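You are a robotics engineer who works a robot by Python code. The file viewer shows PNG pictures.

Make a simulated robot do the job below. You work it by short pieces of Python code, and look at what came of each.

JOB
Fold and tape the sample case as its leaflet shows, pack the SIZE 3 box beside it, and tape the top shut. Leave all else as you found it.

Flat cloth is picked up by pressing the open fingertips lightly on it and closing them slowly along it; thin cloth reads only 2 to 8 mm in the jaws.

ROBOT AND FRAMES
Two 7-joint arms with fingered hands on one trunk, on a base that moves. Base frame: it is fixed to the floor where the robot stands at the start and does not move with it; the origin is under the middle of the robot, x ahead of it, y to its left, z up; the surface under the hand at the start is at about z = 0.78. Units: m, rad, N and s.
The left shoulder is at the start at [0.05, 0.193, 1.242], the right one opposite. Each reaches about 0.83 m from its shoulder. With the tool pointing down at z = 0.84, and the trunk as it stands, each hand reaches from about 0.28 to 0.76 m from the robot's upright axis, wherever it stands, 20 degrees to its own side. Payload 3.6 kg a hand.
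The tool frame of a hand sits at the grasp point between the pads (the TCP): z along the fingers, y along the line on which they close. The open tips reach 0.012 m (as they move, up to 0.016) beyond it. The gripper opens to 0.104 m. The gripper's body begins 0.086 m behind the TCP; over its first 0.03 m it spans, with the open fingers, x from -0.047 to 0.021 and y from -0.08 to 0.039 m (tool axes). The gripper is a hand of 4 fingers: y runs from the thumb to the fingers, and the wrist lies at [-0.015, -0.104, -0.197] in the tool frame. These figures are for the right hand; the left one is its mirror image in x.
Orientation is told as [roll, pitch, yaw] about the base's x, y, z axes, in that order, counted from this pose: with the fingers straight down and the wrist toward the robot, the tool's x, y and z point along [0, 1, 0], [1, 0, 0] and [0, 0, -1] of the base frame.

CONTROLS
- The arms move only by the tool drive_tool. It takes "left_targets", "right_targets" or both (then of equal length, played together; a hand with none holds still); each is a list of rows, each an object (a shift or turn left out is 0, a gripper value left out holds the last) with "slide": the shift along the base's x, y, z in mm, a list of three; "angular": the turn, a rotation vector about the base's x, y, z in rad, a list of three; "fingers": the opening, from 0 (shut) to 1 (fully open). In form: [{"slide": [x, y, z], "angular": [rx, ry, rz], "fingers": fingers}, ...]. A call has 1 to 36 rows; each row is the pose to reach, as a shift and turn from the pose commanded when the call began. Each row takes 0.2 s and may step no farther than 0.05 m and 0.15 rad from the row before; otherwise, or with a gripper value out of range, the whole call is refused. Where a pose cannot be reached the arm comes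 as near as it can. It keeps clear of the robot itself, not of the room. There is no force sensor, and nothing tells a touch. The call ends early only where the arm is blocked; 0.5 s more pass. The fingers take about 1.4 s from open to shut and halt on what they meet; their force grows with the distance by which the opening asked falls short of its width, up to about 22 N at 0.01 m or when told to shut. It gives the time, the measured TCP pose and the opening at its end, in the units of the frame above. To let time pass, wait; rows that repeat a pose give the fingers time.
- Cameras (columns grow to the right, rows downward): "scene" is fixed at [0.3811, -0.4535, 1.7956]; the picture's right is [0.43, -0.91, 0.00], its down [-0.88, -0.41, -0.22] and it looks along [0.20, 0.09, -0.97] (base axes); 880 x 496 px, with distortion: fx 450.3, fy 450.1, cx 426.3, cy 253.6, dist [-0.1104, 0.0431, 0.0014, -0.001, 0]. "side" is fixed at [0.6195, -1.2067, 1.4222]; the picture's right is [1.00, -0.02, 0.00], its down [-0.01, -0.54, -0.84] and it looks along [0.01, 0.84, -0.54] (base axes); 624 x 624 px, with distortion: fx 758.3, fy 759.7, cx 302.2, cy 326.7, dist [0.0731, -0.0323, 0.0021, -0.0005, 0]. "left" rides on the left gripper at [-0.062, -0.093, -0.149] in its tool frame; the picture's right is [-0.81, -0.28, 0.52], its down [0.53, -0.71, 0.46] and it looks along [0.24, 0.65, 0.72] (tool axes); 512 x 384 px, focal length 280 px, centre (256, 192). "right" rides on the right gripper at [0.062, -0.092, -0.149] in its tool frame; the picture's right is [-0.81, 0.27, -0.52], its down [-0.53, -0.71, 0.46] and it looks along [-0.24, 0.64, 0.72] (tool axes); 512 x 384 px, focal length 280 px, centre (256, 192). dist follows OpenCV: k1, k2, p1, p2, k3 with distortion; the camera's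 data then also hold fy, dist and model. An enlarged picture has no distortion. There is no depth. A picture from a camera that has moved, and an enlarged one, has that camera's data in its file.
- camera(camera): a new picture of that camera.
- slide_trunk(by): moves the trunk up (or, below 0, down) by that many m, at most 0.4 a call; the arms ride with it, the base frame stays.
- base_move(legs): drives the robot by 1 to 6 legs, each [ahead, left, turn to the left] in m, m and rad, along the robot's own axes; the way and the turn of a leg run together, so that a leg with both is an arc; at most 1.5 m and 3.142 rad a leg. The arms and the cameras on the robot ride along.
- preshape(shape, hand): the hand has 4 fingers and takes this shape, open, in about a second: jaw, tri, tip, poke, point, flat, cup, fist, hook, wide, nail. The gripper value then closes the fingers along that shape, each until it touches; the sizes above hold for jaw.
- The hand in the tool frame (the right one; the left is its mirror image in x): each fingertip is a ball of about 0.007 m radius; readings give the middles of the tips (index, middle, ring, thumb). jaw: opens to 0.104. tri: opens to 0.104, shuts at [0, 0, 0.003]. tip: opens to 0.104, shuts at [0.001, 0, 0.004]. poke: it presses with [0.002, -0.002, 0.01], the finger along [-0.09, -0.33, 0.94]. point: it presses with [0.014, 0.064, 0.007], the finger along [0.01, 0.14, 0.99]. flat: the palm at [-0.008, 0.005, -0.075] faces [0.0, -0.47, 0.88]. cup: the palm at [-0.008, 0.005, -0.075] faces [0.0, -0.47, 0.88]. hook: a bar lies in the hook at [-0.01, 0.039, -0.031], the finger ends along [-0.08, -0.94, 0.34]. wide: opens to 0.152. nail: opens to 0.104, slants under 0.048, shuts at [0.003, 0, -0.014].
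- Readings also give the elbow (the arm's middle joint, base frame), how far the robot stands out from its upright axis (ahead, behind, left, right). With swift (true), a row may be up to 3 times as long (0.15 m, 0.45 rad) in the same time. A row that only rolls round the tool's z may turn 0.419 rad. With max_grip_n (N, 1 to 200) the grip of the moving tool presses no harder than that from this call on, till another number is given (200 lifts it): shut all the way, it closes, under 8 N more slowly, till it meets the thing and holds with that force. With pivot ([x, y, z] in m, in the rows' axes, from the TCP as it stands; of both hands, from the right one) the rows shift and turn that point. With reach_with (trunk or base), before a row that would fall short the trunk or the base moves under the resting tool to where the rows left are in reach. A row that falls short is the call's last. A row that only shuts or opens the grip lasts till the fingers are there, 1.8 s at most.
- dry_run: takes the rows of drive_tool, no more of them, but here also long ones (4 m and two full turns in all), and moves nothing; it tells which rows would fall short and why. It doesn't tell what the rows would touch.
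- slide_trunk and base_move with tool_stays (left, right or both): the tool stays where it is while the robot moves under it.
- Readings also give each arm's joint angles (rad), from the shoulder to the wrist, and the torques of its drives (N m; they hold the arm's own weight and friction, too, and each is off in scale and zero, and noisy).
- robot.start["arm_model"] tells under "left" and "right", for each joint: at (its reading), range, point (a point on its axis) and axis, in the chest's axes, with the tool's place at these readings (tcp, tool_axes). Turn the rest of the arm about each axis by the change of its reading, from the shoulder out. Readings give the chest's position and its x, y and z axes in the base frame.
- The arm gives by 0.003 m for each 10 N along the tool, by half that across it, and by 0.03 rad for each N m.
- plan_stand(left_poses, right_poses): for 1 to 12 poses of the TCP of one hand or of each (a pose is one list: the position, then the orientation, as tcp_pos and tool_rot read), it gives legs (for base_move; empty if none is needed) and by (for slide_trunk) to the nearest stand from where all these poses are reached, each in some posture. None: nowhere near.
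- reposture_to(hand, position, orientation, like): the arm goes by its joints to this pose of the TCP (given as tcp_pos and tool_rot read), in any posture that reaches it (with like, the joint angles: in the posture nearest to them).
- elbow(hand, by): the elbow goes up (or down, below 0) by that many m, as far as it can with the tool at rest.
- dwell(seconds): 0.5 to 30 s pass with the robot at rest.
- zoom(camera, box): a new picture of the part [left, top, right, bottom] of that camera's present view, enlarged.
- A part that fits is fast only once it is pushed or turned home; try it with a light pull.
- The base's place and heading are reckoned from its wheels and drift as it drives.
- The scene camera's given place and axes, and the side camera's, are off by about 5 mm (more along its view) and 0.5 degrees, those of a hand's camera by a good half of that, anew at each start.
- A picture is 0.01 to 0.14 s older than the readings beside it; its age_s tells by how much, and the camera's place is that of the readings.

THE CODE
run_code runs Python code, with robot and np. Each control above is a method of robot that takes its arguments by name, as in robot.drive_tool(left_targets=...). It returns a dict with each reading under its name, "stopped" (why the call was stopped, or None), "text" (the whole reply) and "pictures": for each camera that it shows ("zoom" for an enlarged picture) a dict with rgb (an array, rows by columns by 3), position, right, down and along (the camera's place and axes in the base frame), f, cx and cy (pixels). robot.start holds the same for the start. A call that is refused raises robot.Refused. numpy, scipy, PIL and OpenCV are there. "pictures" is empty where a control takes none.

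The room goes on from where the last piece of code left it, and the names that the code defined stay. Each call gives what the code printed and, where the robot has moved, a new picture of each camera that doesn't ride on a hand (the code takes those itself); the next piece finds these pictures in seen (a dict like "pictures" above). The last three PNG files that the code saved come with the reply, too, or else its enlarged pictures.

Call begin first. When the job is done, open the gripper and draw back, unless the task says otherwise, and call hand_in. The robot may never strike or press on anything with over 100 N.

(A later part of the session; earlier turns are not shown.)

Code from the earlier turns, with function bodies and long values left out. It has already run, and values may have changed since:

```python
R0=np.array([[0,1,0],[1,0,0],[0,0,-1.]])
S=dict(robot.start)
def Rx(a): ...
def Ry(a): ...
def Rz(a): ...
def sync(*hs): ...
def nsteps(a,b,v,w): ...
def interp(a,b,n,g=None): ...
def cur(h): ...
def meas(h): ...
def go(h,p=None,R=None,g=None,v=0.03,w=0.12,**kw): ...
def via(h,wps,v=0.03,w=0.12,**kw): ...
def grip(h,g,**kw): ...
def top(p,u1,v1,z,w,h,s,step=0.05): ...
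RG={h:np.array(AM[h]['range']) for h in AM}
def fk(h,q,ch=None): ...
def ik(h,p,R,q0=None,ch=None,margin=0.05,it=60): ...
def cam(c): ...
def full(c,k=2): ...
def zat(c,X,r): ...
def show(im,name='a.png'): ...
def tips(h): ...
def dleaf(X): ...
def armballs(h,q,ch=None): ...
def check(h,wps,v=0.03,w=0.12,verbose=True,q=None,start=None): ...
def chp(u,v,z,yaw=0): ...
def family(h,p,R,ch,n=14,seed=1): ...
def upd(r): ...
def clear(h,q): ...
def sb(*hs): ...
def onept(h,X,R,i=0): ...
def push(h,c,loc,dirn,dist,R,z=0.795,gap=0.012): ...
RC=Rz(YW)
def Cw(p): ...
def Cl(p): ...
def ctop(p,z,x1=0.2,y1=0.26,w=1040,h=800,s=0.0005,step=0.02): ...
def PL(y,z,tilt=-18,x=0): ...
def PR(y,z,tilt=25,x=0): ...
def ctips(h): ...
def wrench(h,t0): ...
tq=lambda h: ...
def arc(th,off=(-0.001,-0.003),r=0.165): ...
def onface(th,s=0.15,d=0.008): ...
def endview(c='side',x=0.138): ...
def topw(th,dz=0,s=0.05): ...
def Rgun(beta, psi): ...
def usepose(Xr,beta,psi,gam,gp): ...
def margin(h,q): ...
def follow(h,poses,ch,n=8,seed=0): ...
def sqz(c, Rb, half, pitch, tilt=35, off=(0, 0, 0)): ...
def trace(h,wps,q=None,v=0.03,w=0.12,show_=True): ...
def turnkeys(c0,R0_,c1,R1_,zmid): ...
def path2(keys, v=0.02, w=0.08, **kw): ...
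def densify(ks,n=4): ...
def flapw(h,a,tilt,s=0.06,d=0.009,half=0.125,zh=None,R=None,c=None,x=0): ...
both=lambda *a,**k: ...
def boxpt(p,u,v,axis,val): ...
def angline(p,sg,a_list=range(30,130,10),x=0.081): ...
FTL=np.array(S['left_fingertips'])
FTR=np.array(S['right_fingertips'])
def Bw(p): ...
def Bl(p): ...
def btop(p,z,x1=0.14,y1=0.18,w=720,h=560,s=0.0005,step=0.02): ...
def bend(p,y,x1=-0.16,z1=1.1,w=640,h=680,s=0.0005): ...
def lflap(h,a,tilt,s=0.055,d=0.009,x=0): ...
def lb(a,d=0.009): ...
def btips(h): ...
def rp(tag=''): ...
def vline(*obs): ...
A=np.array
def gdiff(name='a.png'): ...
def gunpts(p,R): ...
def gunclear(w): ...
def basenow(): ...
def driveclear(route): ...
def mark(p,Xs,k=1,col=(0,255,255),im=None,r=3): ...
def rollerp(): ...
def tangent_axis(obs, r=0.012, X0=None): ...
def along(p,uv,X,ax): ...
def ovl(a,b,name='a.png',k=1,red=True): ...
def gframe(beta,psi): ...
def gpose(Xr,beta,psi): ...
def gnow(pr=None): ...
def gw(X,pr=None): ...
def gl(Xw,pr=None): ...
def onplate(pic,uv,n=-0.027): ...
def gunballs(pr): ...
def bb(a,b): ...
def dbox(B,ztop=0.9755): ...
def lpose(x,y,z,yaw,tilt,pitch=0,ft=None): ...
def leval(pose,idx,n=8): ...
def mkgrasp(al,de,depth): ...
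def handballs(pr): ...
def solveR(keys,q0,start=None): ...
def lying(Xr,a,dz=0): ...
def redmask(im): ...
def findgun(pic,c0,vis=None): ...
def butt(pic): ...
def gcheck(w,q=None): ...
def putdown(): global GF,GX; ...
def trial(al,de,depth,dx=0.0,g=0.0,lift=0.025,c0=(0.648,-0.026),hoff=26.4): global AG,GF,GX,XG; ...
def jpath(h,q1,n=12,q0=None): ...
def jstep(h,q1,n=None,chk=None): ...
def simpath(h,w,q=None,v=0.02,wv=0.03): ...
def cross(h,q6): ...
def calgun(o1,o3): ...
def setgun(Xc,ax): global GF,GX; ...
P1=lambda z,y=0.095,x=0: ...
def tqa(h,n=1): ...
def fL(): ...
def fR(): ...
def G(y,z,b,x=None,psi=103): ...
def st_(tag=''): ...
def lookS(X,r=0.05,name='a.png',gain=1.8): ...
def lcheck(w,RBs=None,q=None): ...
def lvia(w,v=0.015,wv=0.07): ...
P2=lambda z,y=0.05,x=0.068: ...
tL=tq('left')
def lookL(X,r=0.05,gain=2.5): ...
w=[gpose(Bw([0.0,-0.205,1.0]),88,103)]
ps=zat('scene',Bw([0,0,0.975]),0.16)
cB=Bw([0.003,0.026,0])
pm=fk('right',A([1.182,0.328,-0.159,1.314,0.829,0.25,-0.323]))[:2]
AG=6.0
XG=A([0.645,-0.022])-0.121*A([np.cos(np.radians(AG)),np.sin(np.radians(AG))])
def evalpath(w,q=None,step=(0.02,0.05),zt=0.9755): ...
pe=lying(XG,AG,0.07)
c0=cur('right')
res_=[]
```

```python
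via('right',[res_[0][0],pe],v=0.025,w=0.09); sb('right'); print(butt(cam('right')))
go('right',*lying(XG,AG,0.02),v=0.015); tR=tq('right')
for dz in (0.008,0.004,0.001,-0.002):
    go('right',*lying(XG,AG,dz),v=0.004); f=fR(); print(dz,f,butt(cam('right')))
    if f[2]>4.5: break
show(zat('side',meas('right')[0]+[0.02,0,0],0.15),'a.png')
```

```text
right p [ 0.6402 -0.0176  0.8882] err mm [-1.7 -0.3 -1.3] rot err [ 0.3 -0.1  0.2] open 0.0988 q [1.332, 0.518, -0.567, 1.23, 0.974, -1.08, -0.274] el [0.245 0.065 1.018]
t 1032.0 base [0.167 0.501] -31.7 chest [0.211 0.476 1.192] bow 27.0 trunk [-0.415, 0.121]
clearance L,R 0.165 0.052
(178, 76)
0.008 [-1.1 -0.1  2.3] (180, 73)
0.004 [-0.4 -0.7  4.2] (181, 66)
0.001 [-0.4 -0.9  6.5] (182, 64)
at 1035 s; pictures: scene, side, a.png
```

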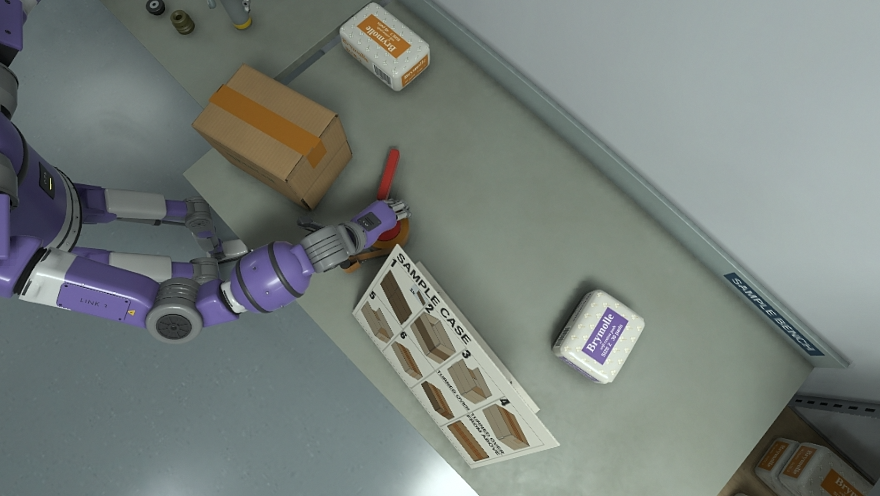

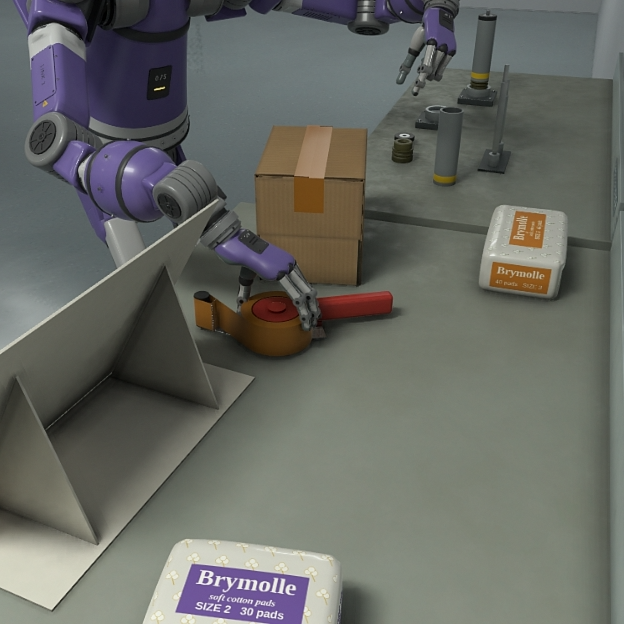

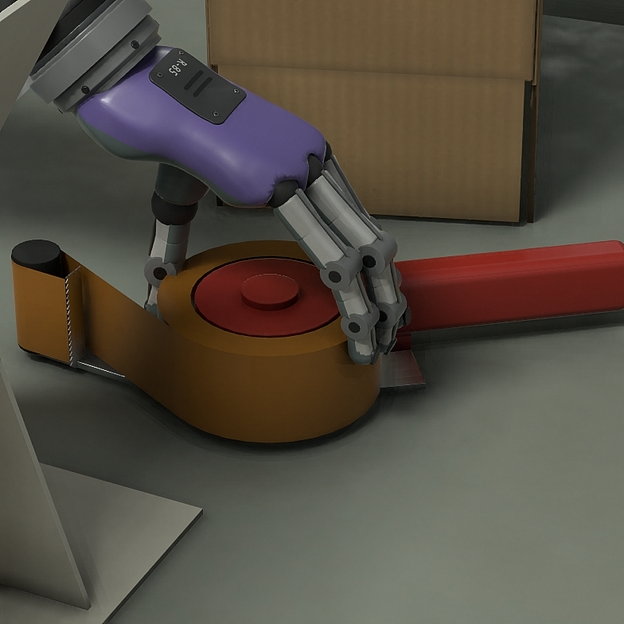

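```python
grip('right',0.92); go('right',*lying(XG,AG,0.05),v=0.02); GX,GF=mkgrasp(-10,5,0.018); go('right',*lying(XG,AG,0.06),v=0.02); print(findgun(full('right'),A([0.645,-0.022])))
w=[(A([0.62,0.0,1.0]),cur('right')[1]),(A([0.53,0.04,1.05]),Rz(-20)@Rx(22)@R0)]; check('right',w); via('right',w)
upd(robot.preshape(shape='tip',hand='right')); grip('right',0.6); grip('left',0.7); grip('left',0.6)
r=upd(robot.slide_trunk(by=0.06)); upd(robot.dwell(seconds=0.7)); sync(); sb('left','right')
print(S['left_fingertips'],S['right_fingertips'],FTL,FTR)
ps=zat('scene',Bw([0,0,0.975]),0.16); show(btop(ps,0.9755),'a.png')
```

```text
(array([ 0.6415, -0.0224]), np.float64(28.817285942192267), 3727)
right worst (0.42, 'j6 row 8') fails [] leaf 0.06 q_end [ 1.29  0.73 -0.28  1.81  1.17 -1.59  0.48] elbow [0.18 0.03 1.04]
left p [0.7149 0.4988 1.0964] err mm [0. 0. 0.] rot err [0. 0. 0.] open 0.0637 q [0.946, 1.07, -0.201, 1.716, 1.691, -1.422, 0.077] el [0.543 0.815 1.138]
right p [0.5302 0.0404 1.109 ] err mm [0. 0. 0.] rot err [0. 0. 0.] open 0.0632 q [1.206, 0.73, -0.347, 1.714, 1.171, -1.525, 0.438] el [0.172 0.037 1.115]
t 1047.5 base [0.167 0.501] -31.7 chest [0.19  0.488 1.257] bow 19.6 trunk [-0.475, 0.061]
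clearance L,R 0.209 0.128
[[0.0004, 0.0383, 0.004], [0.0089, -0.0045, -0.0468], [0.0249, -0.0078, -0.0548], [0.0, -0.0396, 0.0031]] [[0.0004, 0.0376, 0.0045], [-0.0083, -0.0029, -0.0475], [-0.0242, -0.007, -0.055], [0.0005, -0.0392, 0.0029]] [[-0.0001  0.038   0.0043]
 [ 0.0089 -0.0043 -0.0468]
 [ 0.0248 -0.0079 -0.0551]
 [ 0.     -0.0388  0.003 ]] [[-0.0001  0.0375  0.0038]
 [-0.0086 -0.0037 -0.0467]
 [-0.0256 -0.007  -0.0561]
 [-0.0008 -0.0387  0.003 ]]
at 1048 s; pictures: scene, side, a.png
```

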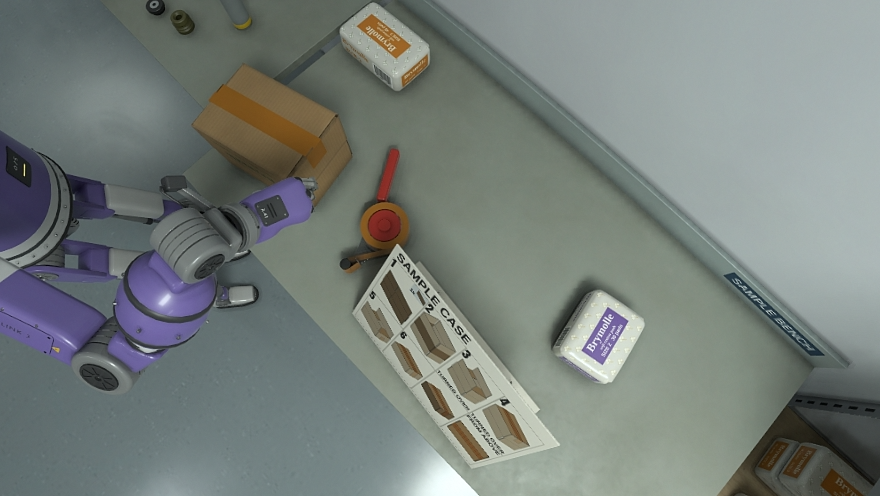

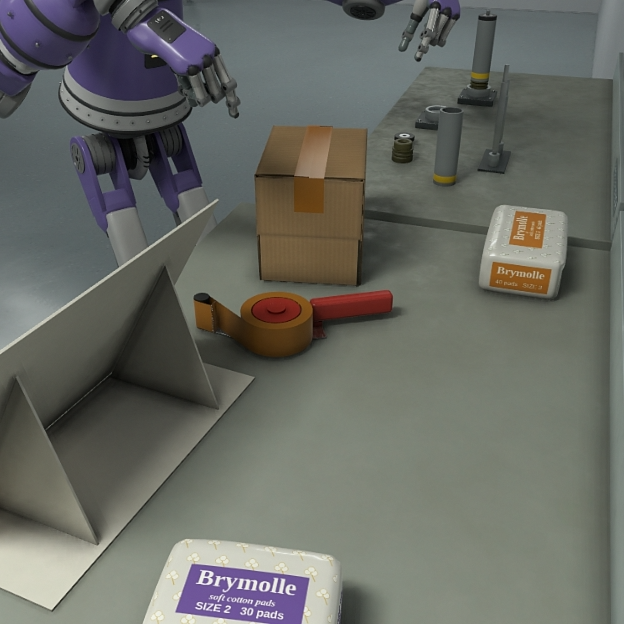

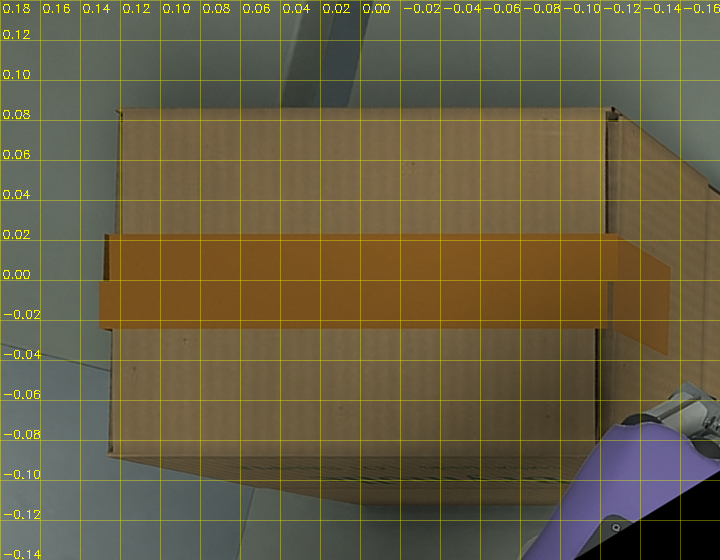

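```python
def trace2(keys,qs=None,every=1):
    qs=dict(qs or {h:A(S[h+'_joint angles']) for h in('left','right')}); out={}
    for i,h in enumerate(('left','right')):
        q=qs[h]; a=fk(h,q)[:2]; mg=(9,); e_=0; st_=0; cl=9; zl=9
        for k,key in enumerate(keys):
            b=key[i]
            for p,R,_ in interp(a,b,nsteps(a,b,0.02,0.08)):
                q1,e=ik(h,p,R,q,margin=0.03); st_=max(st_,np.abs(q1-q).max()); q=q1; e_=max(e_,e)
                m=np.minimum(q-RG[h][:,0],RG[h][:,1]-q); mg=min(mg,(round(float(m.min()),2),'j%d k%d'%(m.argmin()+1,k)))
            B_=armballs(h,q); cl=min(cl,clear(h,q)); zl=min(zl,(B_[:14,2]-B_[:14,3]).min()); a=b
        print(h,'margin',mg,'err',round(e_,3),'step',round(st_,2),'clear',cl,'low',round(zl,3),q.round(2)); out[h]=q
    return out
ZC=0.919; c0=cB+[0,0,ZC]; Rq=Rz(12); cT=A([0.60,0.255,ZC]); RT=Rz(-32)
for p0,tl in ((-8,25),(-20,28),(-32,28)):
    print(p0,tl)
    app=[sqz(c0+[0,0,0.13],Rq,0.18,p0,tl),sqz(c0,Rq,0.15,p0,tl),sqz(c0,Rq,0.1295,p0,tl)]
    turn=[sqz(c,R,0.1295,p0,tl) for c,R in densify([(c0,Rq),(c0+[0,0,0.012],Rq),(cT+[0,0,0.012],RT),(cT,RT)])]
    qs=trace2(app+turn)
```

```text
-8 25
left margin (0.03, 'j4 k0') err 0.069 step 0.62 clear 0.168 low 0.937 [ 0.92  1.01 -0.95  2.01  0.55 -0.73  1.2 ]
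right margin (0.45, 'j4 k14') err 0.0 step 0.12 clear 0.101 low 0.917 [ 0.53  0.51 -0.34  2.04  0.5  -1.1   0.69]
-20 28
left margin (0.03, 'j4 k0') err 0.084 step 0.41 clear 0.162 low 0.875 [ 0.62  0.97 -0.73  2.03  0.25 -0.53  1.25]
right margin (0.43, 'j4 k14') err 0.0 step 0.13 clear 0.089 low 0.889 [ 0.34  0.35 -0.16  2.06  0.49 -0.87  0.4 ]
-32 28
left margin (0.03, 'j4 k0') err 0.085 step 0.41 clear 0.165 low 0.88 [ 0.5   0.94 -0.7   2.01 -0.33 -0.39  1.62]
right margin (0.44, 'j4 k14') err 0.0 step 0.13 clear 0.085 low 0.875 [ 0.22  0.18 -0.04  2.04  0.61 -0.65  0.01]
at 1048 s; pictures: none, as the robot has not moved
```

```python
for p0,tl in ((0,22),(-8,25),(10,25)):
    print(p0,tl)
    def ap(dl,dr,half): return (sqz(c0+Rq@dl,Rq,half,p0,tl)[0],sqz(c0+Rq@dr,Rq,half,p0,tl)[1])
    app=[ap([0.14,0,0.07],[-0.03,0,0.12],0.175),ap([0.07,0,0.01],[0,0,0.04],0.16),sqz(c0,Rq,0.145,p0,tl),sqz(c0,Rq,0.1295,p0,tl)]
    turn=[sqz(c,R,0.1295,p0,tl) for c,R in densify([(c0,Rq),(c0+[0,0,0.012],Rq),(cT+[0,0,0.012],RT),(cT,RT)])]
    qs=trace2(app+turn)
```

```text
0 22
left margin (0.09, 'j4 k2') err 0.0 step 0.12 clear 0.149 low 0.927 [ 0.83  0.86 -0.7   1.97  0.72 -1.02  0.94]
right margin (0.5, 'j6 k0') err 0.0 step 0.11 clear 0.116 low 0.94 [ 0.69  0.58 -0.46  1.99  0.57 -1.24  0.8 ]
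-8 25
left margin (0.08, 'j4 k2') err 0.0 step 0.13 clear 0.152 low 0.905 [ 0.73  0.9  -0.68  2.01  0.59 -0.82  1.01]
right margin (0.45, 'j4 k15') err 0.0 step 0.11 clear 0.105 low 0.917 [ 0.53  0.51 -0.34  2.04  0.5  -1.1   0.69]
10 25
left margin (0.09, 'j4 k2') err 0.0 step 0.12 clear 0.144 low 0.944 [ 0.9   0.8  -0.67  1.86  0.92 -1.15  0.87]
right margin (0.4, 'j6 k0') err 0.0 step 0.14 clear 0.11 low 0.949 [ 0.81  0.61 -0.52  1.88  0.77 -1.32  0.84]
at 1048 s; pictures: none, as the robot has not moved
```

```python
p0,tl=-5,24
def ap(dl,dr,half): return (sqz(c0+Rq@dl,Rq,half,p0,tl)[0],sqz(c0+Rq@dr,Rq,half,p0,tl)[1])
app=[ap([0.14,0,0.07],[-0.03,0,0.12],0.175),ap([0.07,0,0.01],[0,0,0.04],0.16),sqz(c0,Rq,0.145,p0,tl)]
path2(app,v=0.025,w=0.09); upd(robot.dwell(seconds=0.5)); sb('left','right')
def squeeze(c,R,p0,tl,halfs=(0.138,0.135,0.133,0.1315,0.130,0.129,0.128),f=6.0):
    global tL,tR
    tL=tq('left'); tR=tq('right')
    for hf in halfs:
        path2([sqz(c,R,hf,p0,tl)],v=0.003); a=(R.T@RC@wrench('left',tL)).round(1); b=(R.T@RC@wrench('right',tR)).round(1)
        print(hf,a,b,((tips('left')[[0,3]]-c)@R)[:,1].round(4),((tips('right')[[0,3]]-c)@R)[:,1].round(4))
        if (a[1]-b[1])/2>f: break
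    return hf
hf=squeeze(c0,Rq,p0,tl); show(cam('left'),'a.png'); show(cam('right'),'b.png')
```

```text
left p [0.5744 0.4153 0.9232] err mm [ 0.9 -0.8  0.9] rot err [ 0.4 -0.1 -0.2] open 0.0637 q [0.428, 0.579, -0.724, 2.438, -0.29, -1.73, 1.662] el [0.426 0.75  0.98 ]
right p [0.6354 0.132  0.9224] err mm [0.9 2.  0.1] rot err [0.1 0.1 0. ] open 0.0632 q [1.171, 0.325, -0.51, 1.058, 1.279, -1.244, -0.436] el [0.266 0.116 1.069]
t 1052.7 base [0.167 0.501] -31.7 chest [0.19  0.488 1.257] bow 19.6 trunk [-0.475, 0.061]
clearance L,R 0.237 0.11
0.138 [-0.1  0.2 -0.1] [-0.2  0.1  0.1] [0.1373 0.137 ] [-0.1367 -0.1362]
0.135 [ 1.1  2.  -0.3] [-0.9 -2.4  0.9] [0.1353 0.1362] [-0.1338 -0.1338]
0.133 [-0.1  5.4  0.7] [-1.  -4.9  1. ] [0.1343 0.1355] [-0.1337 -0.1356]
0.1315 [0.5 8.5 2.5] [-1.1 -8.1  0.4] [0.1333 0.1339] [-0.1343 -0.1342]
at 1056 s; pictures: scene, side, a.png, b.png
```

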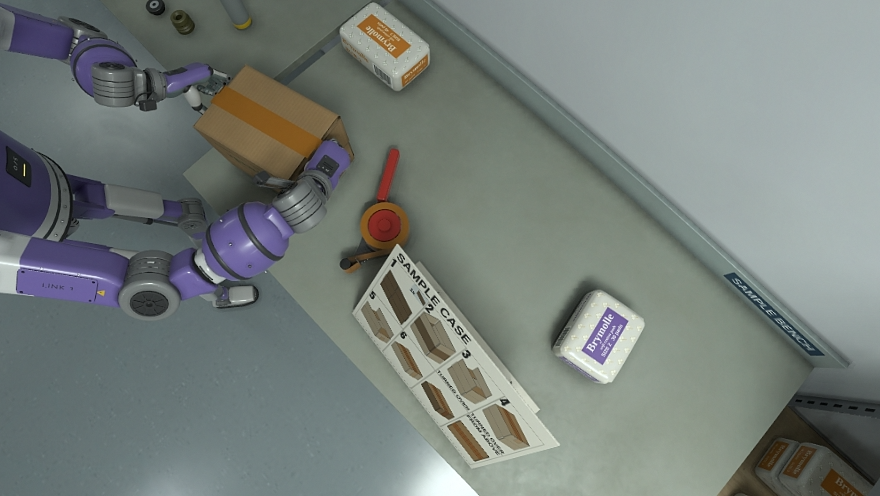

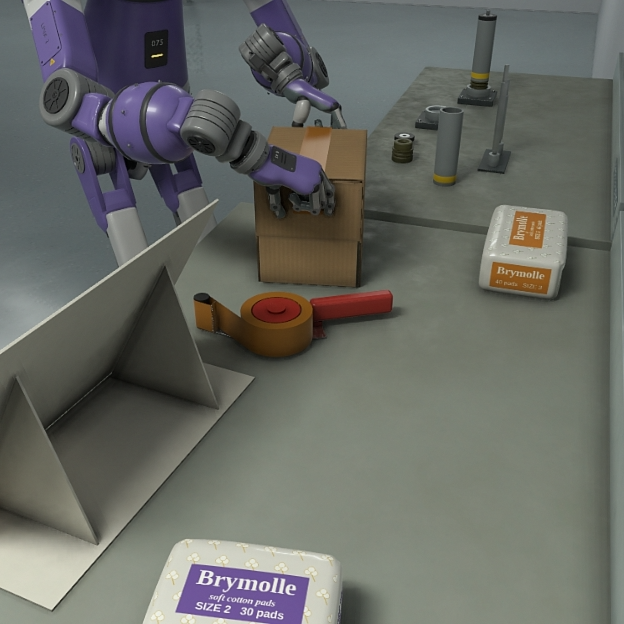

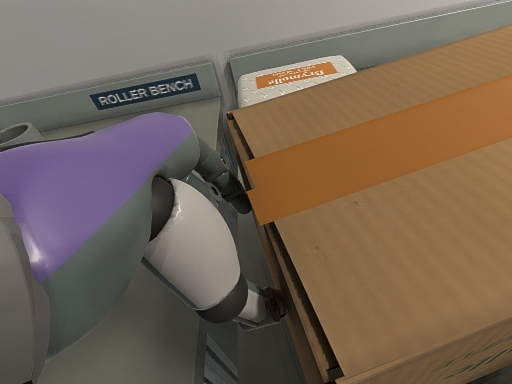

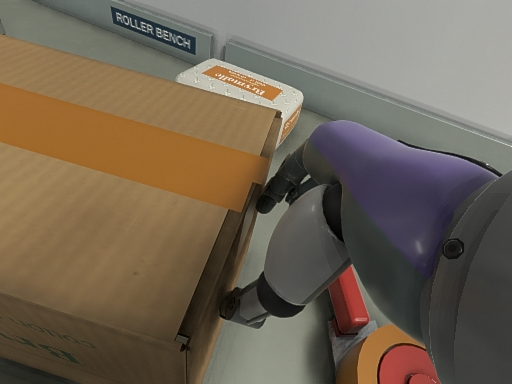

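```python
hf=0.131
path2([sqz(c,R,hf,p0,tl) for c,R in densify([(c0,Rq),(c0+[0,0,0.012],Rq),(cT+[0,0,0.012],RT),(cT+[0,0,0.001],RT)])],v=0.012,w=0.08)
print(((tips('left')[[0,3]]-cT)@RT).round(4),((tips('right')[[0,3]]-cT)@RT).round(4))
path2([sqz(cT,RT,0.148,p0,tl)],v=0.006); path2([sqz(cT,RT,0.148,-32,28)],v=0.01,w=0.08); sb('left','right')
cB=A([cT[0],cT[1],0]); RBx=Rz(-32)
ps=zat('scene',Bw([0,0,0.975]),0.16); show(btop(ps,0.9755),'a.png'); show(btop(full('right'),0.9755),'b.png'); show(btop(full('left'),0.9755),'c.png')
c1=A([0.605,0.252,0.7805+0.088]); ks=densify(turnkeys(cT,RT,c1,RT,0.962)); q=trace2([sqz(c,R,0.131,-32,28) for c,R in ks])
```

```text
[[ 0.0385  0.1344  0.005 ]
 [-0.0356  0.1364 -0.0028]] [[ 0.0366 -0.1343  0.0059]
 [-0.0361 -0.1349 -0.0012]]
left p [0.6796 0.3813 0.9233] err mm [ 1.4 -1.5  1.4] rot err [ 0.3 -0.2  0.1] open 0.0626 q [0.318, 0.815, -0.401, 1.995, 0.159, -0.323, 1.005] el [0.442 0.819 1.027]
right p [0.5196 0.1297 0.9229] err mm [-0.3  0.6  0.9] rot err [-0.2  0.   0. ] open 0.0616 q [0.246, 0.545, -0.253, 2.042, 0.365, -0.471, 0.572] el [0.027 0.182 0.977]
t 1061.5 base [0.167 0.501] -31.7 chest [0.191 0.488 1.258] bow 19.6 trunk [-0.475, 0.061]
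clearance L,R 0.162 0.186
left margin (0.34, 'j6 k24') err 0.0 step 0.17 clear 0.168 low 0.859 [ 1.36  0.37 -0.9   0.68  1.34 -1.64  0.54]
right margin (0.19, 'j6 k21') err 0.0 step 0.16 clear 0.085 low 0.859 [ 1.25  0.23 -0.53  0.73  0.97 -1.75  0.57]
at 1061 s; pictures: scene, side, a.png, b.png, c.png
```

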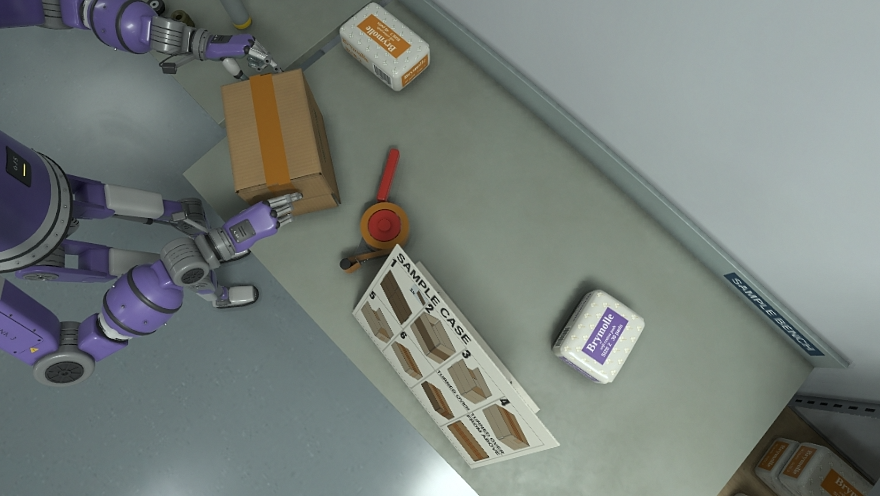

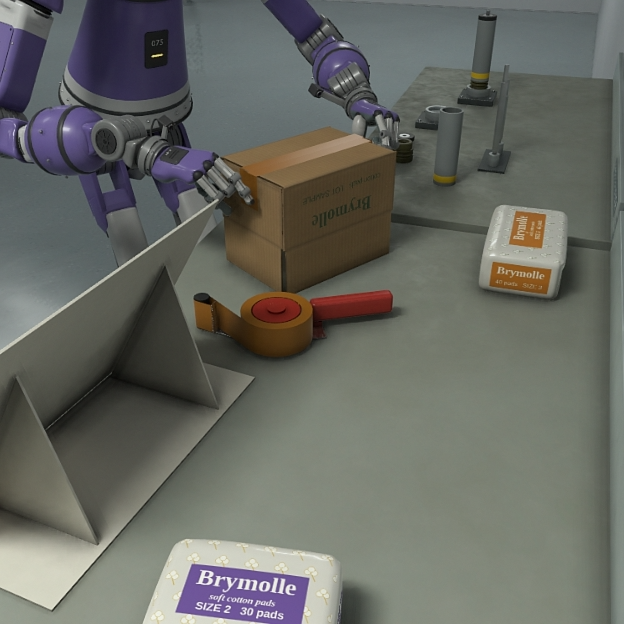

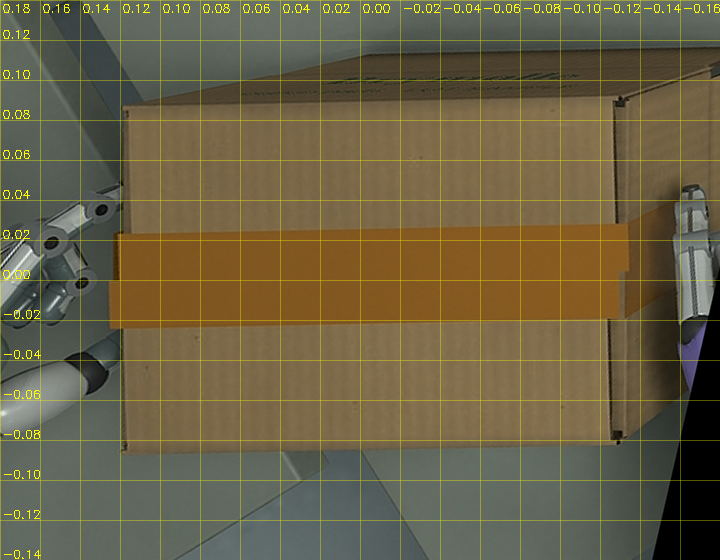

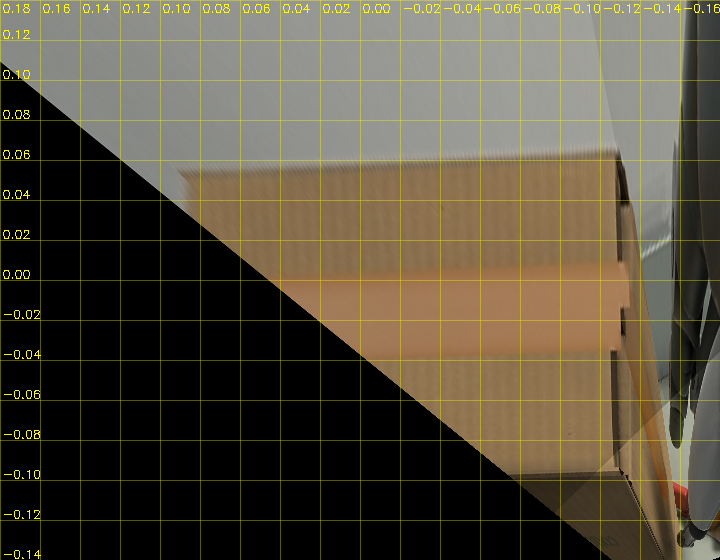

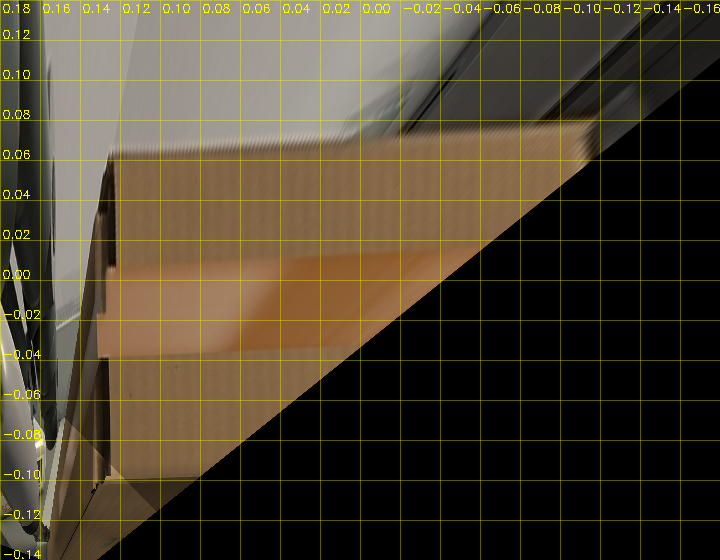

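```python
cT2=cT+RT@[0.003,-0.002,0]
hf=squeeze(cT2,RT,-32,28,halfs=(0.138,0.135,0.133,0.1315,0.130,0.129,0.128),f=6.5)
c1=A([0.605,0.252,0.7805+0.089]); ks=densify(turnkeys(cT2,RT,c1,RT,0.964))
path2([sqz(c,R,hf,-32,28) for c,R in ks[:-1]],v=0.015,w=0.09); sb('left','right')
show(zat('side',c1,0.2),'a.png')
```

```text
0.138 [-0.7  1.4 -0.1] [-0.5 -0.7  0.3] [0.1367 0.1372] [-0.1367 -0.136 ]
0.135 [ 2.9  0.  -1.2] [-1.  -2.   0.7] [0.1344 0.1352] [-0.1354 -0.1363]
0.133 [ 2.1  3.2 -0.7] [-2.2 -5.4  1.5] [0.1332 0.1361] [-0.1343 -0.136 ]
0.1315 [ 2.3  6.3 -0.3] [-0.2 -7.8  1. ] [0.1351 0.1362] [-0.1353 -0.1358]
left p [0.6798 0.3656 0.8859] err mm [ 1.7  2.1 -0. ] rot err [-0.  -0.2  0. ] open 0.0617 q [1.353, 0.398, -0.864, 0.766, 1.325, -1.681, 0.579] el [0.583 0.59  1.11 ]
right p [0.5337 0.1348 0.8857] err mm [-3.5 -3.  -0. ] rot err [0.1 0.  0.4] open 0.0607 q [1.25, 0.262, -0.525, 0.813, 0.998, -1.803, 0.609] el [0.291 0.123 1.079]
t 1070.7 base [0.167 0.501] -31.7 chest [0.191 0.488 1.257] bow 19.7 trunk [-0.475, 0.061]
clearance L,R 0.172 0.087
at 1071 s; pictures: scene, side, a.png
```

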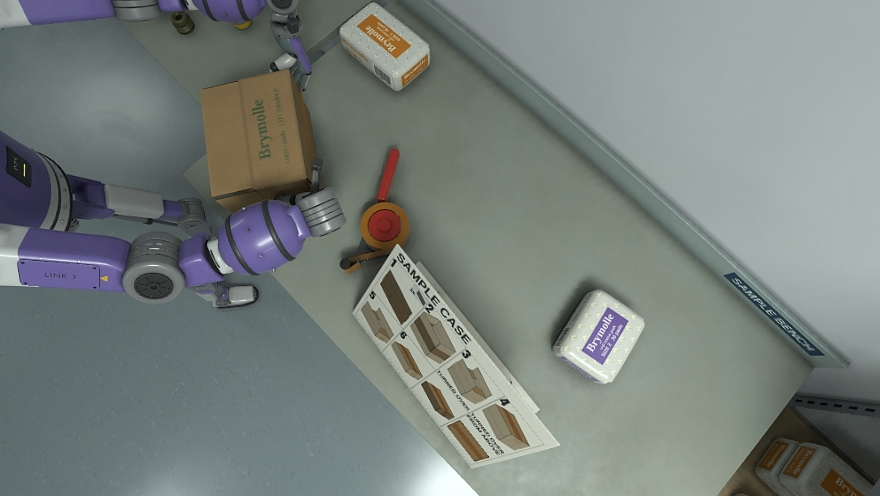

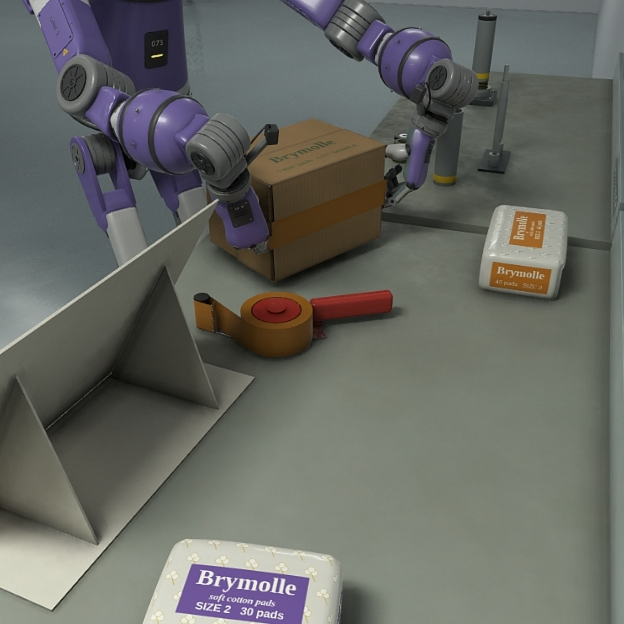

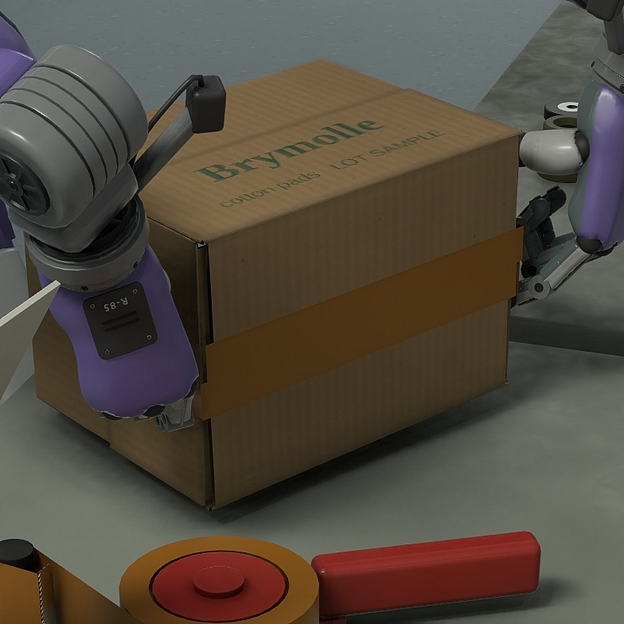

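```python
path2([sqz(c1,RT@Ry(90),hf,-32,28)],v=0.005); path2([sqz(c1,RT@Ry(90),0.155,-32,28)],v=0.008)
keys_=[sqz(c1+[0,0,0.005],RT,0.155,p,28) for p in np.linspace(58,-32,13)]; q=trace2(keys_); path2(keys_,v=0.02,w=0.1); sb('left','right')
cB=A([c1[0],c1[1],0]); ps=zat('scene',Bw([0,0,0.95]),0.18); show(btop(ps,0.9565,x1=0.12),'a.png'); show(cam('left'),'b.png'); show(cam('right'),'c.png')
c2=A([0.60,0.255,0.7805+0.0575]); 
def turnkeys2(c0,c1,R,zs):
    ks=[]
    for (a,f),z in zip(((0,0),(0,0.1),(12,0.3),(30,0.6),(50,0.9),(70,1),(85,1),(90,1),(90,1)),zs):
        c_=c0+(c1-c0)*f; c_[2]=z; ks.append((c_,R@Ry(a)))
    return ks
ks=densify(turnkeys2(c1,c2,RT,(c1[2],c1[2]+0.015,0.895,0.903,0.90,0.885,0.866,c2[2]+0.018,c2[2])))
print(min((c+R@A([x,0,z]))[2] for c,R in ks[3:-2] for x,z in((0.0565,-0.088),(0.0565,0.088),(-0.1385,-0.088)))); q=trace2([sqz(c,R,0.131,-32,28) for c,R in ks])
```

```text
left margin (0.34, 'j6 k0') err 0.0 step 0.16 clear 0.127 low 0.865 [ 0.3   0.73 -0.39  1.84  0.28 -0.19  0.8 ]
right margin (0.23, 'j6 k0') err 0.0 step 0.14 clear 0.071 low 0.865 [ 0.25  0.52 -0.28  1.88  0.46 -0.33  0.44]
left p [0.6864 0.3848 0.8782] err mm [-0.5 -0.9  0.8] rot err [ 0.2 -0.1 -0.2] open 0.0609 q [0.309, 0.74, -0.405, 1.84, 0.258, -0.197, 0.833] el [0.427 0.803 1.013]
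right p [0.5209 0.1201 0.8775] err mm [-0.3 -0.1 -0. ] rot err [ 0.1 -0.1  0.3] open 0.0645 q [0.25, 0.527, -0.281, 1.883, 0.461, -0.323, 0.449] el [0.029 0.185 0.976]
t 1078.3 base [0.167 0.501] -31.7 chest [0.19  0.488 1.257] bow 19.6 trunk [-0.475, 0.061]
clearance L,R 0.145 0.175
0.7965139138783717
left margin (0.37, 'j6 k24') err 0.0 step 0.13 clear 0.145 low 0.829 [ 1.32  0.32 -0.85  0.6   1.27 -1.59  0.47]
right margin (0.25, 'j6 k22') err 0.0 step 0.12 clear 0.083 low 0.828 [ 1.23  0.2  -0.48  0.65  0.9  -1.7   0.5 ]
at 1078 s; pictures: scene, side, a.png, b.png, c.png
```

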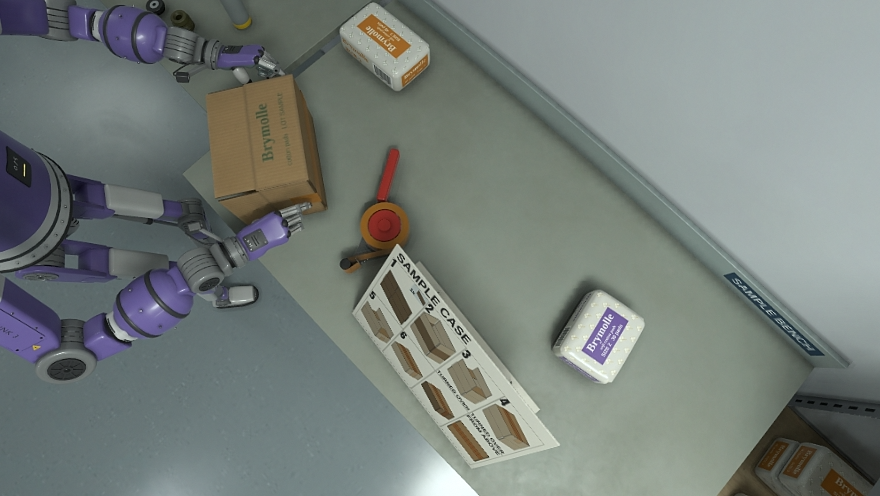

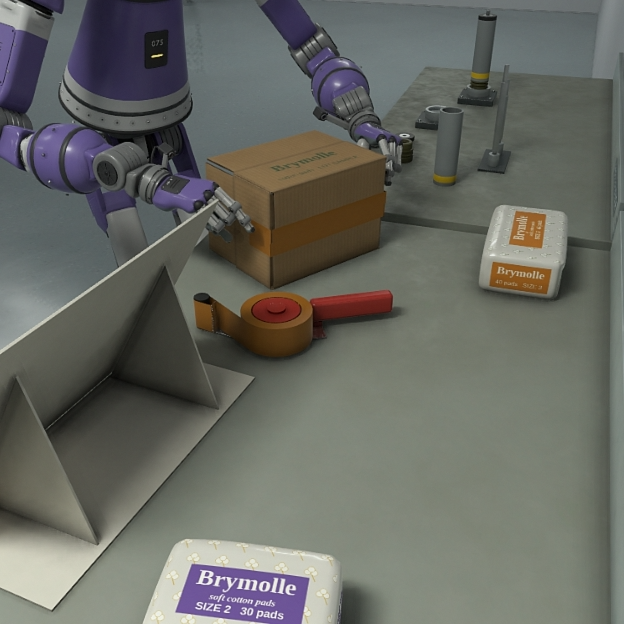

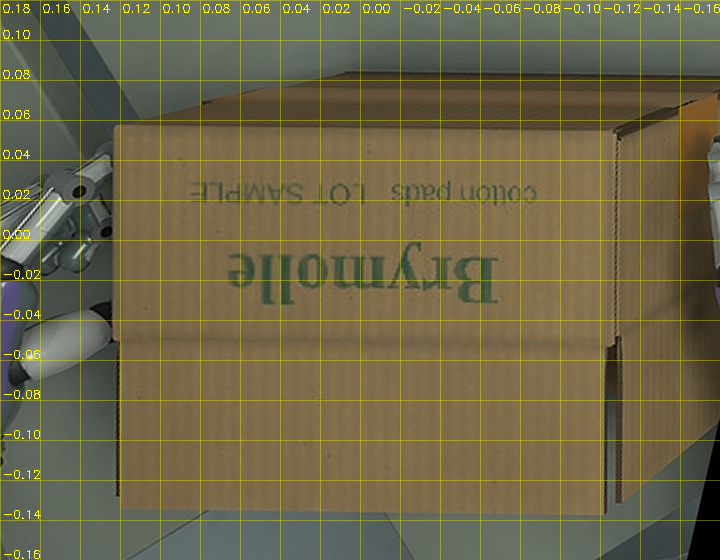

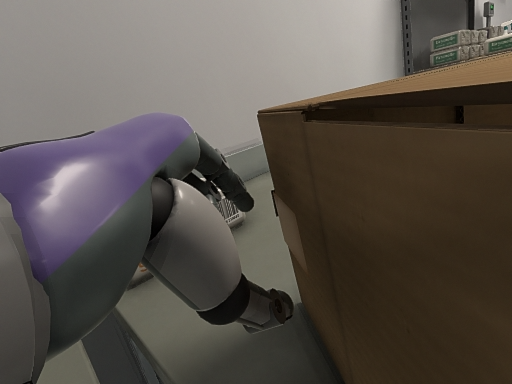

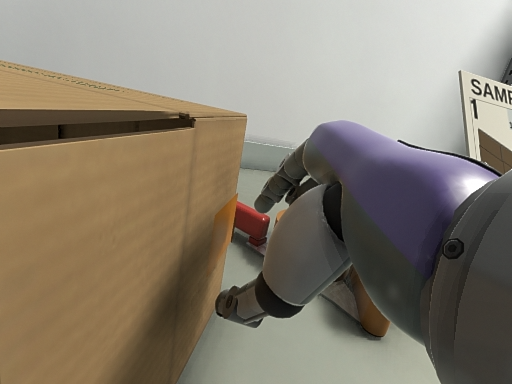

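```python
c1b=c1+RT@[0.002,-0.001,0]
hf=squeeze(c1b,RT,-32,28,halfs=(0.142,0.138,0.135,0.133,0.1315,0.130,0.129,0.128),f=6.5)
ks=densify(turnkeys2(c1b,c2,RT,(c1[2],c1[2]+0.015,0.895,0.903,0.90,0.885,0.866,c2[2]+0.018,c2[2])))
path2([sqz(c,R,hf,-32,28) for c,R in ks[:-1]],v=0.015,w=0.09); sb('left','right')
show(zat('side',c2+[0,0,0.04],0.2),'a.png')
```

```text
0.142 [ 1.6 -0.3 -0.6] [ 1.4  0.1 -0.9] [0.1422 0.1423] [-0.1419 -0.1408]
0.138 [ 1.   0.2 -0.3] [-0.6 -1.2  0.2] [0.1365 0.1367] [-0.1379 -0.137 ]
0.135 [ 1.1  2.6 -0.8] [ 0.6 -2.9  0.3] [0.1353 0.1369] [-0.1347 -0.1355]
0.133 [ 2.2  4.5 -1. ] [ 0.1 -5.2  0.3] [0.1358 0.1364] [-0.1343 -0.1367]
0.1315 [ 3.3  8.7 -2.4] [ 1.3 -7.9 -0.1] [0.1351 0.1365] [-0.1349 -0.1367]
left p [0.6753 0.3681 0.8568] err mm [ 2.2  1.6 -0.6] rot err [ 0.2 -0.2 -0. ] open 0.0634 q [1.316, 0.363, -0.843, 0.696, 1.278, -1.637, 0.525] el [0.574 0.582 1.095]
right p [0.529  0.1398 0.8569] err mm [-3.2 -1.1 -0.3] rot err [-0.2  0.4  0.2] open 0.0609 q [1.206, 0.227, -0.464, 0.764, 0.908, -1.763, 0.555] el [0.291 0.134 1.073]
t 1088.5 base [0.167 0.501] -31.7 chest [0.19  0.488 1.258] bow 19.5 trunk [-0.475, 0.061]
clearance L,R 0.164 0.086
at 1088 s; pictures: scene, side, a.png
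```

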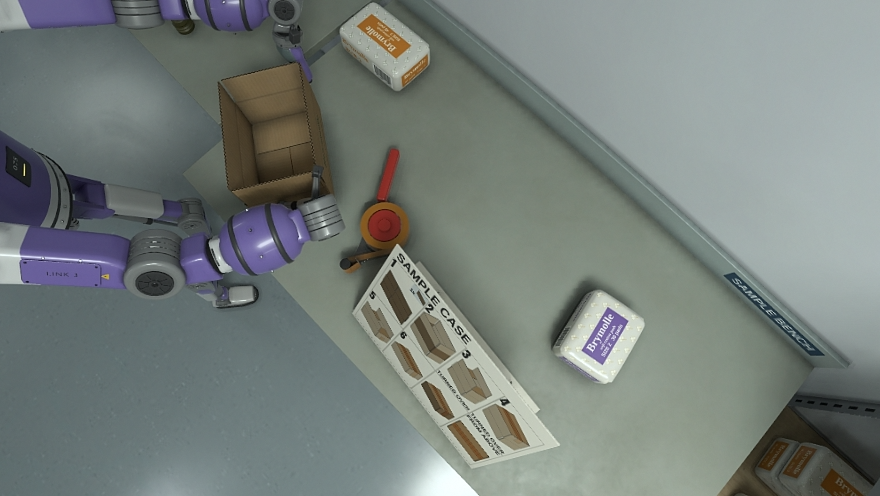

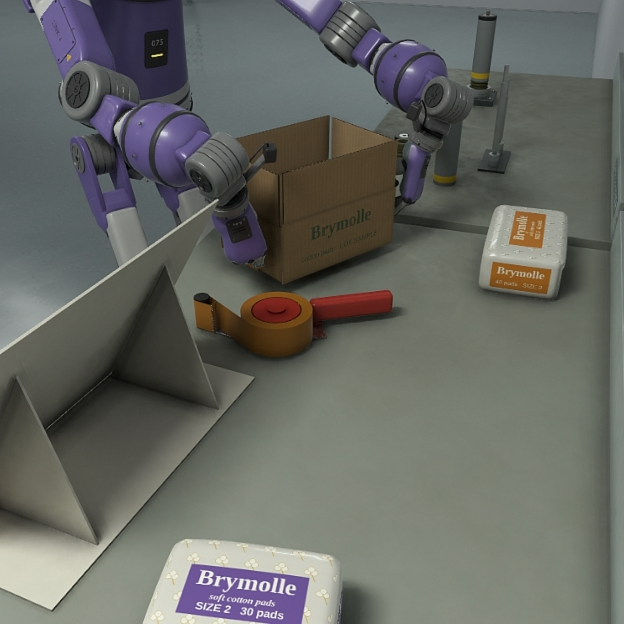

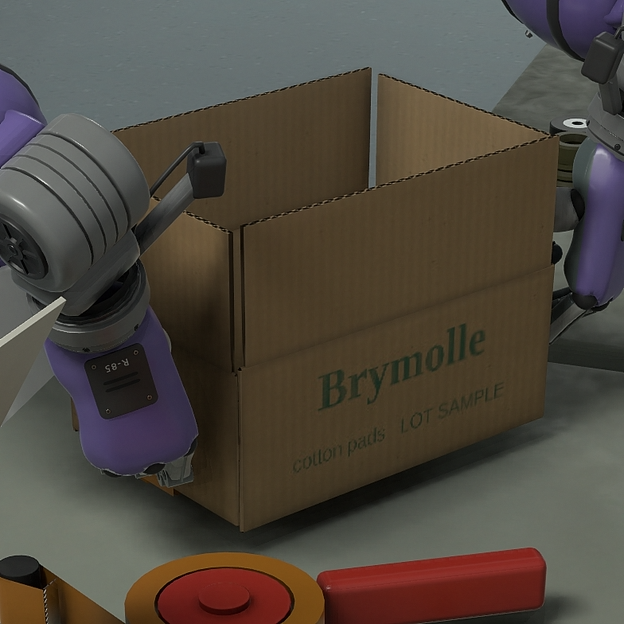

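```python
R90=RT@Ry(90); tL=tq('left'); tR=tq('right')
path2([sqz(c2,R90,hf,-32,28)],v=0.005); print(fL(),fR())
path2([sqz(c2,R90,0.158,-32,28)],v=0.008)
keys_=[sqz(c2+[0,0,0.03],RT,0.16,40,28),sqz(c2+[0,0,0.12],RT,0.17,15,25),sqz(c2+RT@[0.02,0,0.21],RT,0.19,0,18)]; trace2(keys_); path2(keys_,v=0.025,w=0.1); sb('left','right')
cB=A([c2[0],c2[1],0]); ps=zat('scene',Bw([0,0,0.9]),0.2); show(btop(ps,0.975),'a.png'); pl=full('left'); show(btop(pl,0.975),'b.png'); show(btop(full('right'),0.975),'c.png')
```

```text
[ 0.1  0.  -0.3] [ 0.4 -0.4  0.2]
left margin (0.42, 'j6 k0') err 0.0 step 0.26 clear 0.128 low 0.877 [ 1.09  0.96 -0.57  1.98  1.02 -1.29  0.82]
right margin (0.29, 'j6 k0') err 0.0 step 0.21 clear 0.125 low 0.876 [ 0.94  0.6  -0.26  2.02  0.77 -1.62  0.69]
left p [0.7176 0.4068 1.0538] err mm [-1.   0.5  2.3] rot err [ 0.  -0.1 -0.1] open 0.0624 q [1.107, 0.977, -0.592, 1.99, 1.028, -1.281, 0.829] el [0.564 0.775 1.132]
right p [0.5159 0.0817 1.0521] err mm [-0.5 -0.8  0.7] rot err [-0.1 -0.1  0. ] open 0.064 q [0.948, 0.611, -0.272, 2.028, 0.777, -1.618, 0.703] el [0.162 0.074 1.05 ]
t 1094.1 base [0.167 0.501] -31.7 chest [0.19  0.488 1.257] bow 19.6 trunk [-0.475, 0.061]
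clearance L,R 0.218 0.148
at 1094 s; pictures: scene, side, a.png, b.png, c.png
```

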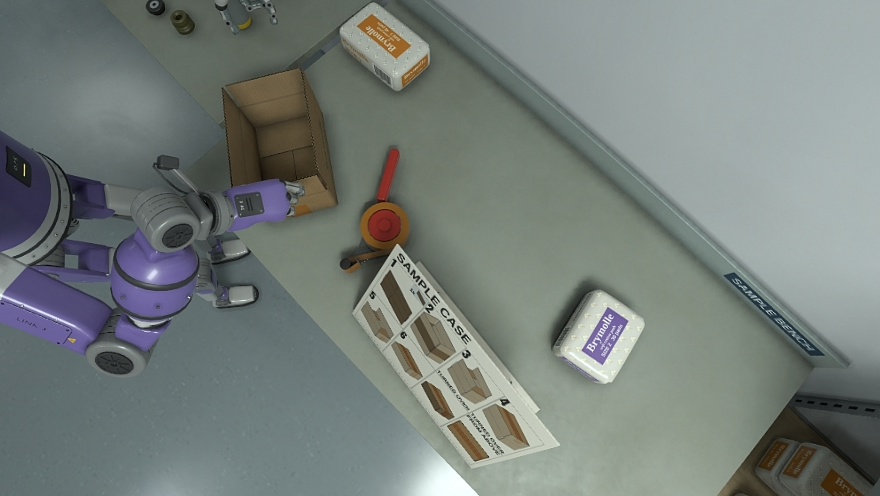

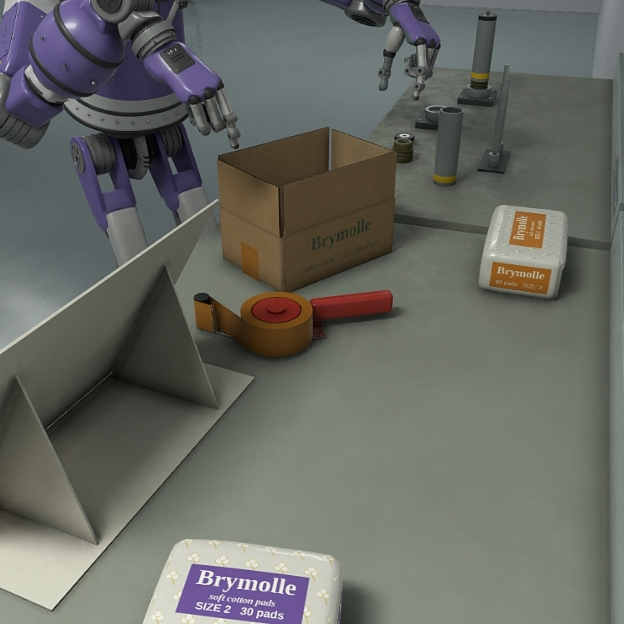

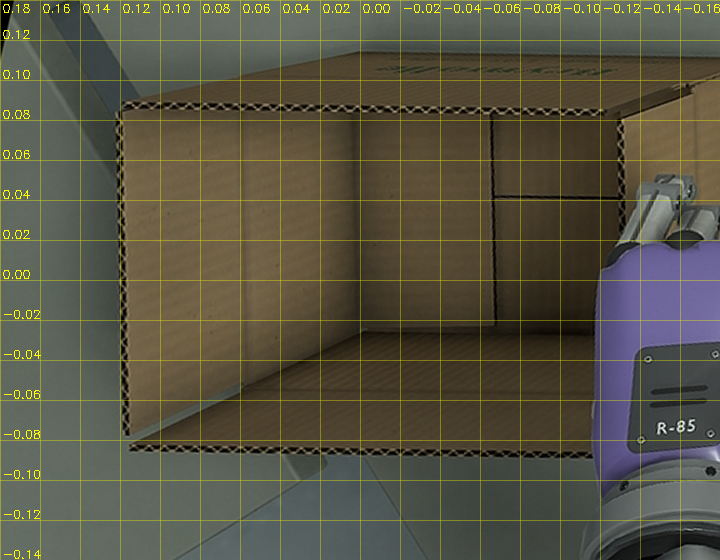

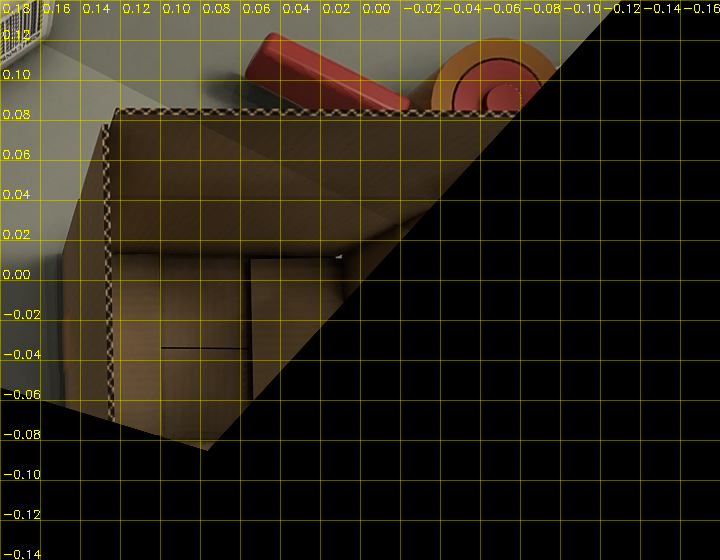

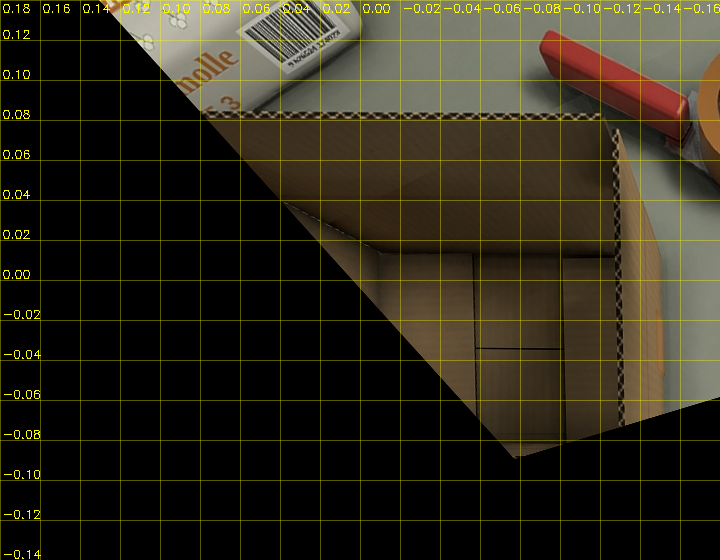

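```python
ps=zat('scene',A([0.975,0.32,0.85]),0.15); show(top(ps,1.08,0.47,0.858,600,440,0.0005,0.02),'a.png')
for hd in (-32,-42,-52):
    for z in (1.195,1.144):
        ch=chp(0.167,0.501,z,hd); f=family('left',A([0.975,0.32,0.836]),R0,ch,n=4); print(hd,z,f[:1])
show(zat('side',A([0.975,0.3,0.82]),0.1),'b.png')
```

```text
-32 1.195 []
-32 1.144 []
-42 1.195 []
-42 1.144 [(0.67, 0.455, array([ 1.79,  0.58, -1.17,  0.7 ,  0.72, -1.09,  0.95]), array([0.65, 0.52, 1.06]))]
-52 1.195 [(0.73, 0.455, array([ 1.58,  0.81, -1.18,  0.76,  0.76, -0.99,  1.04]), array([0.66, 0.52, 1.09]))]
-52 1.144 [(0.87, 0.455, array([ 1.68,  0.92, -1.13,  0.97,  0.76, -1.14,  1.05]), array([0.67, 0.54, 1.06]))]
at 1094 s; pictures: a.png, b.png
```

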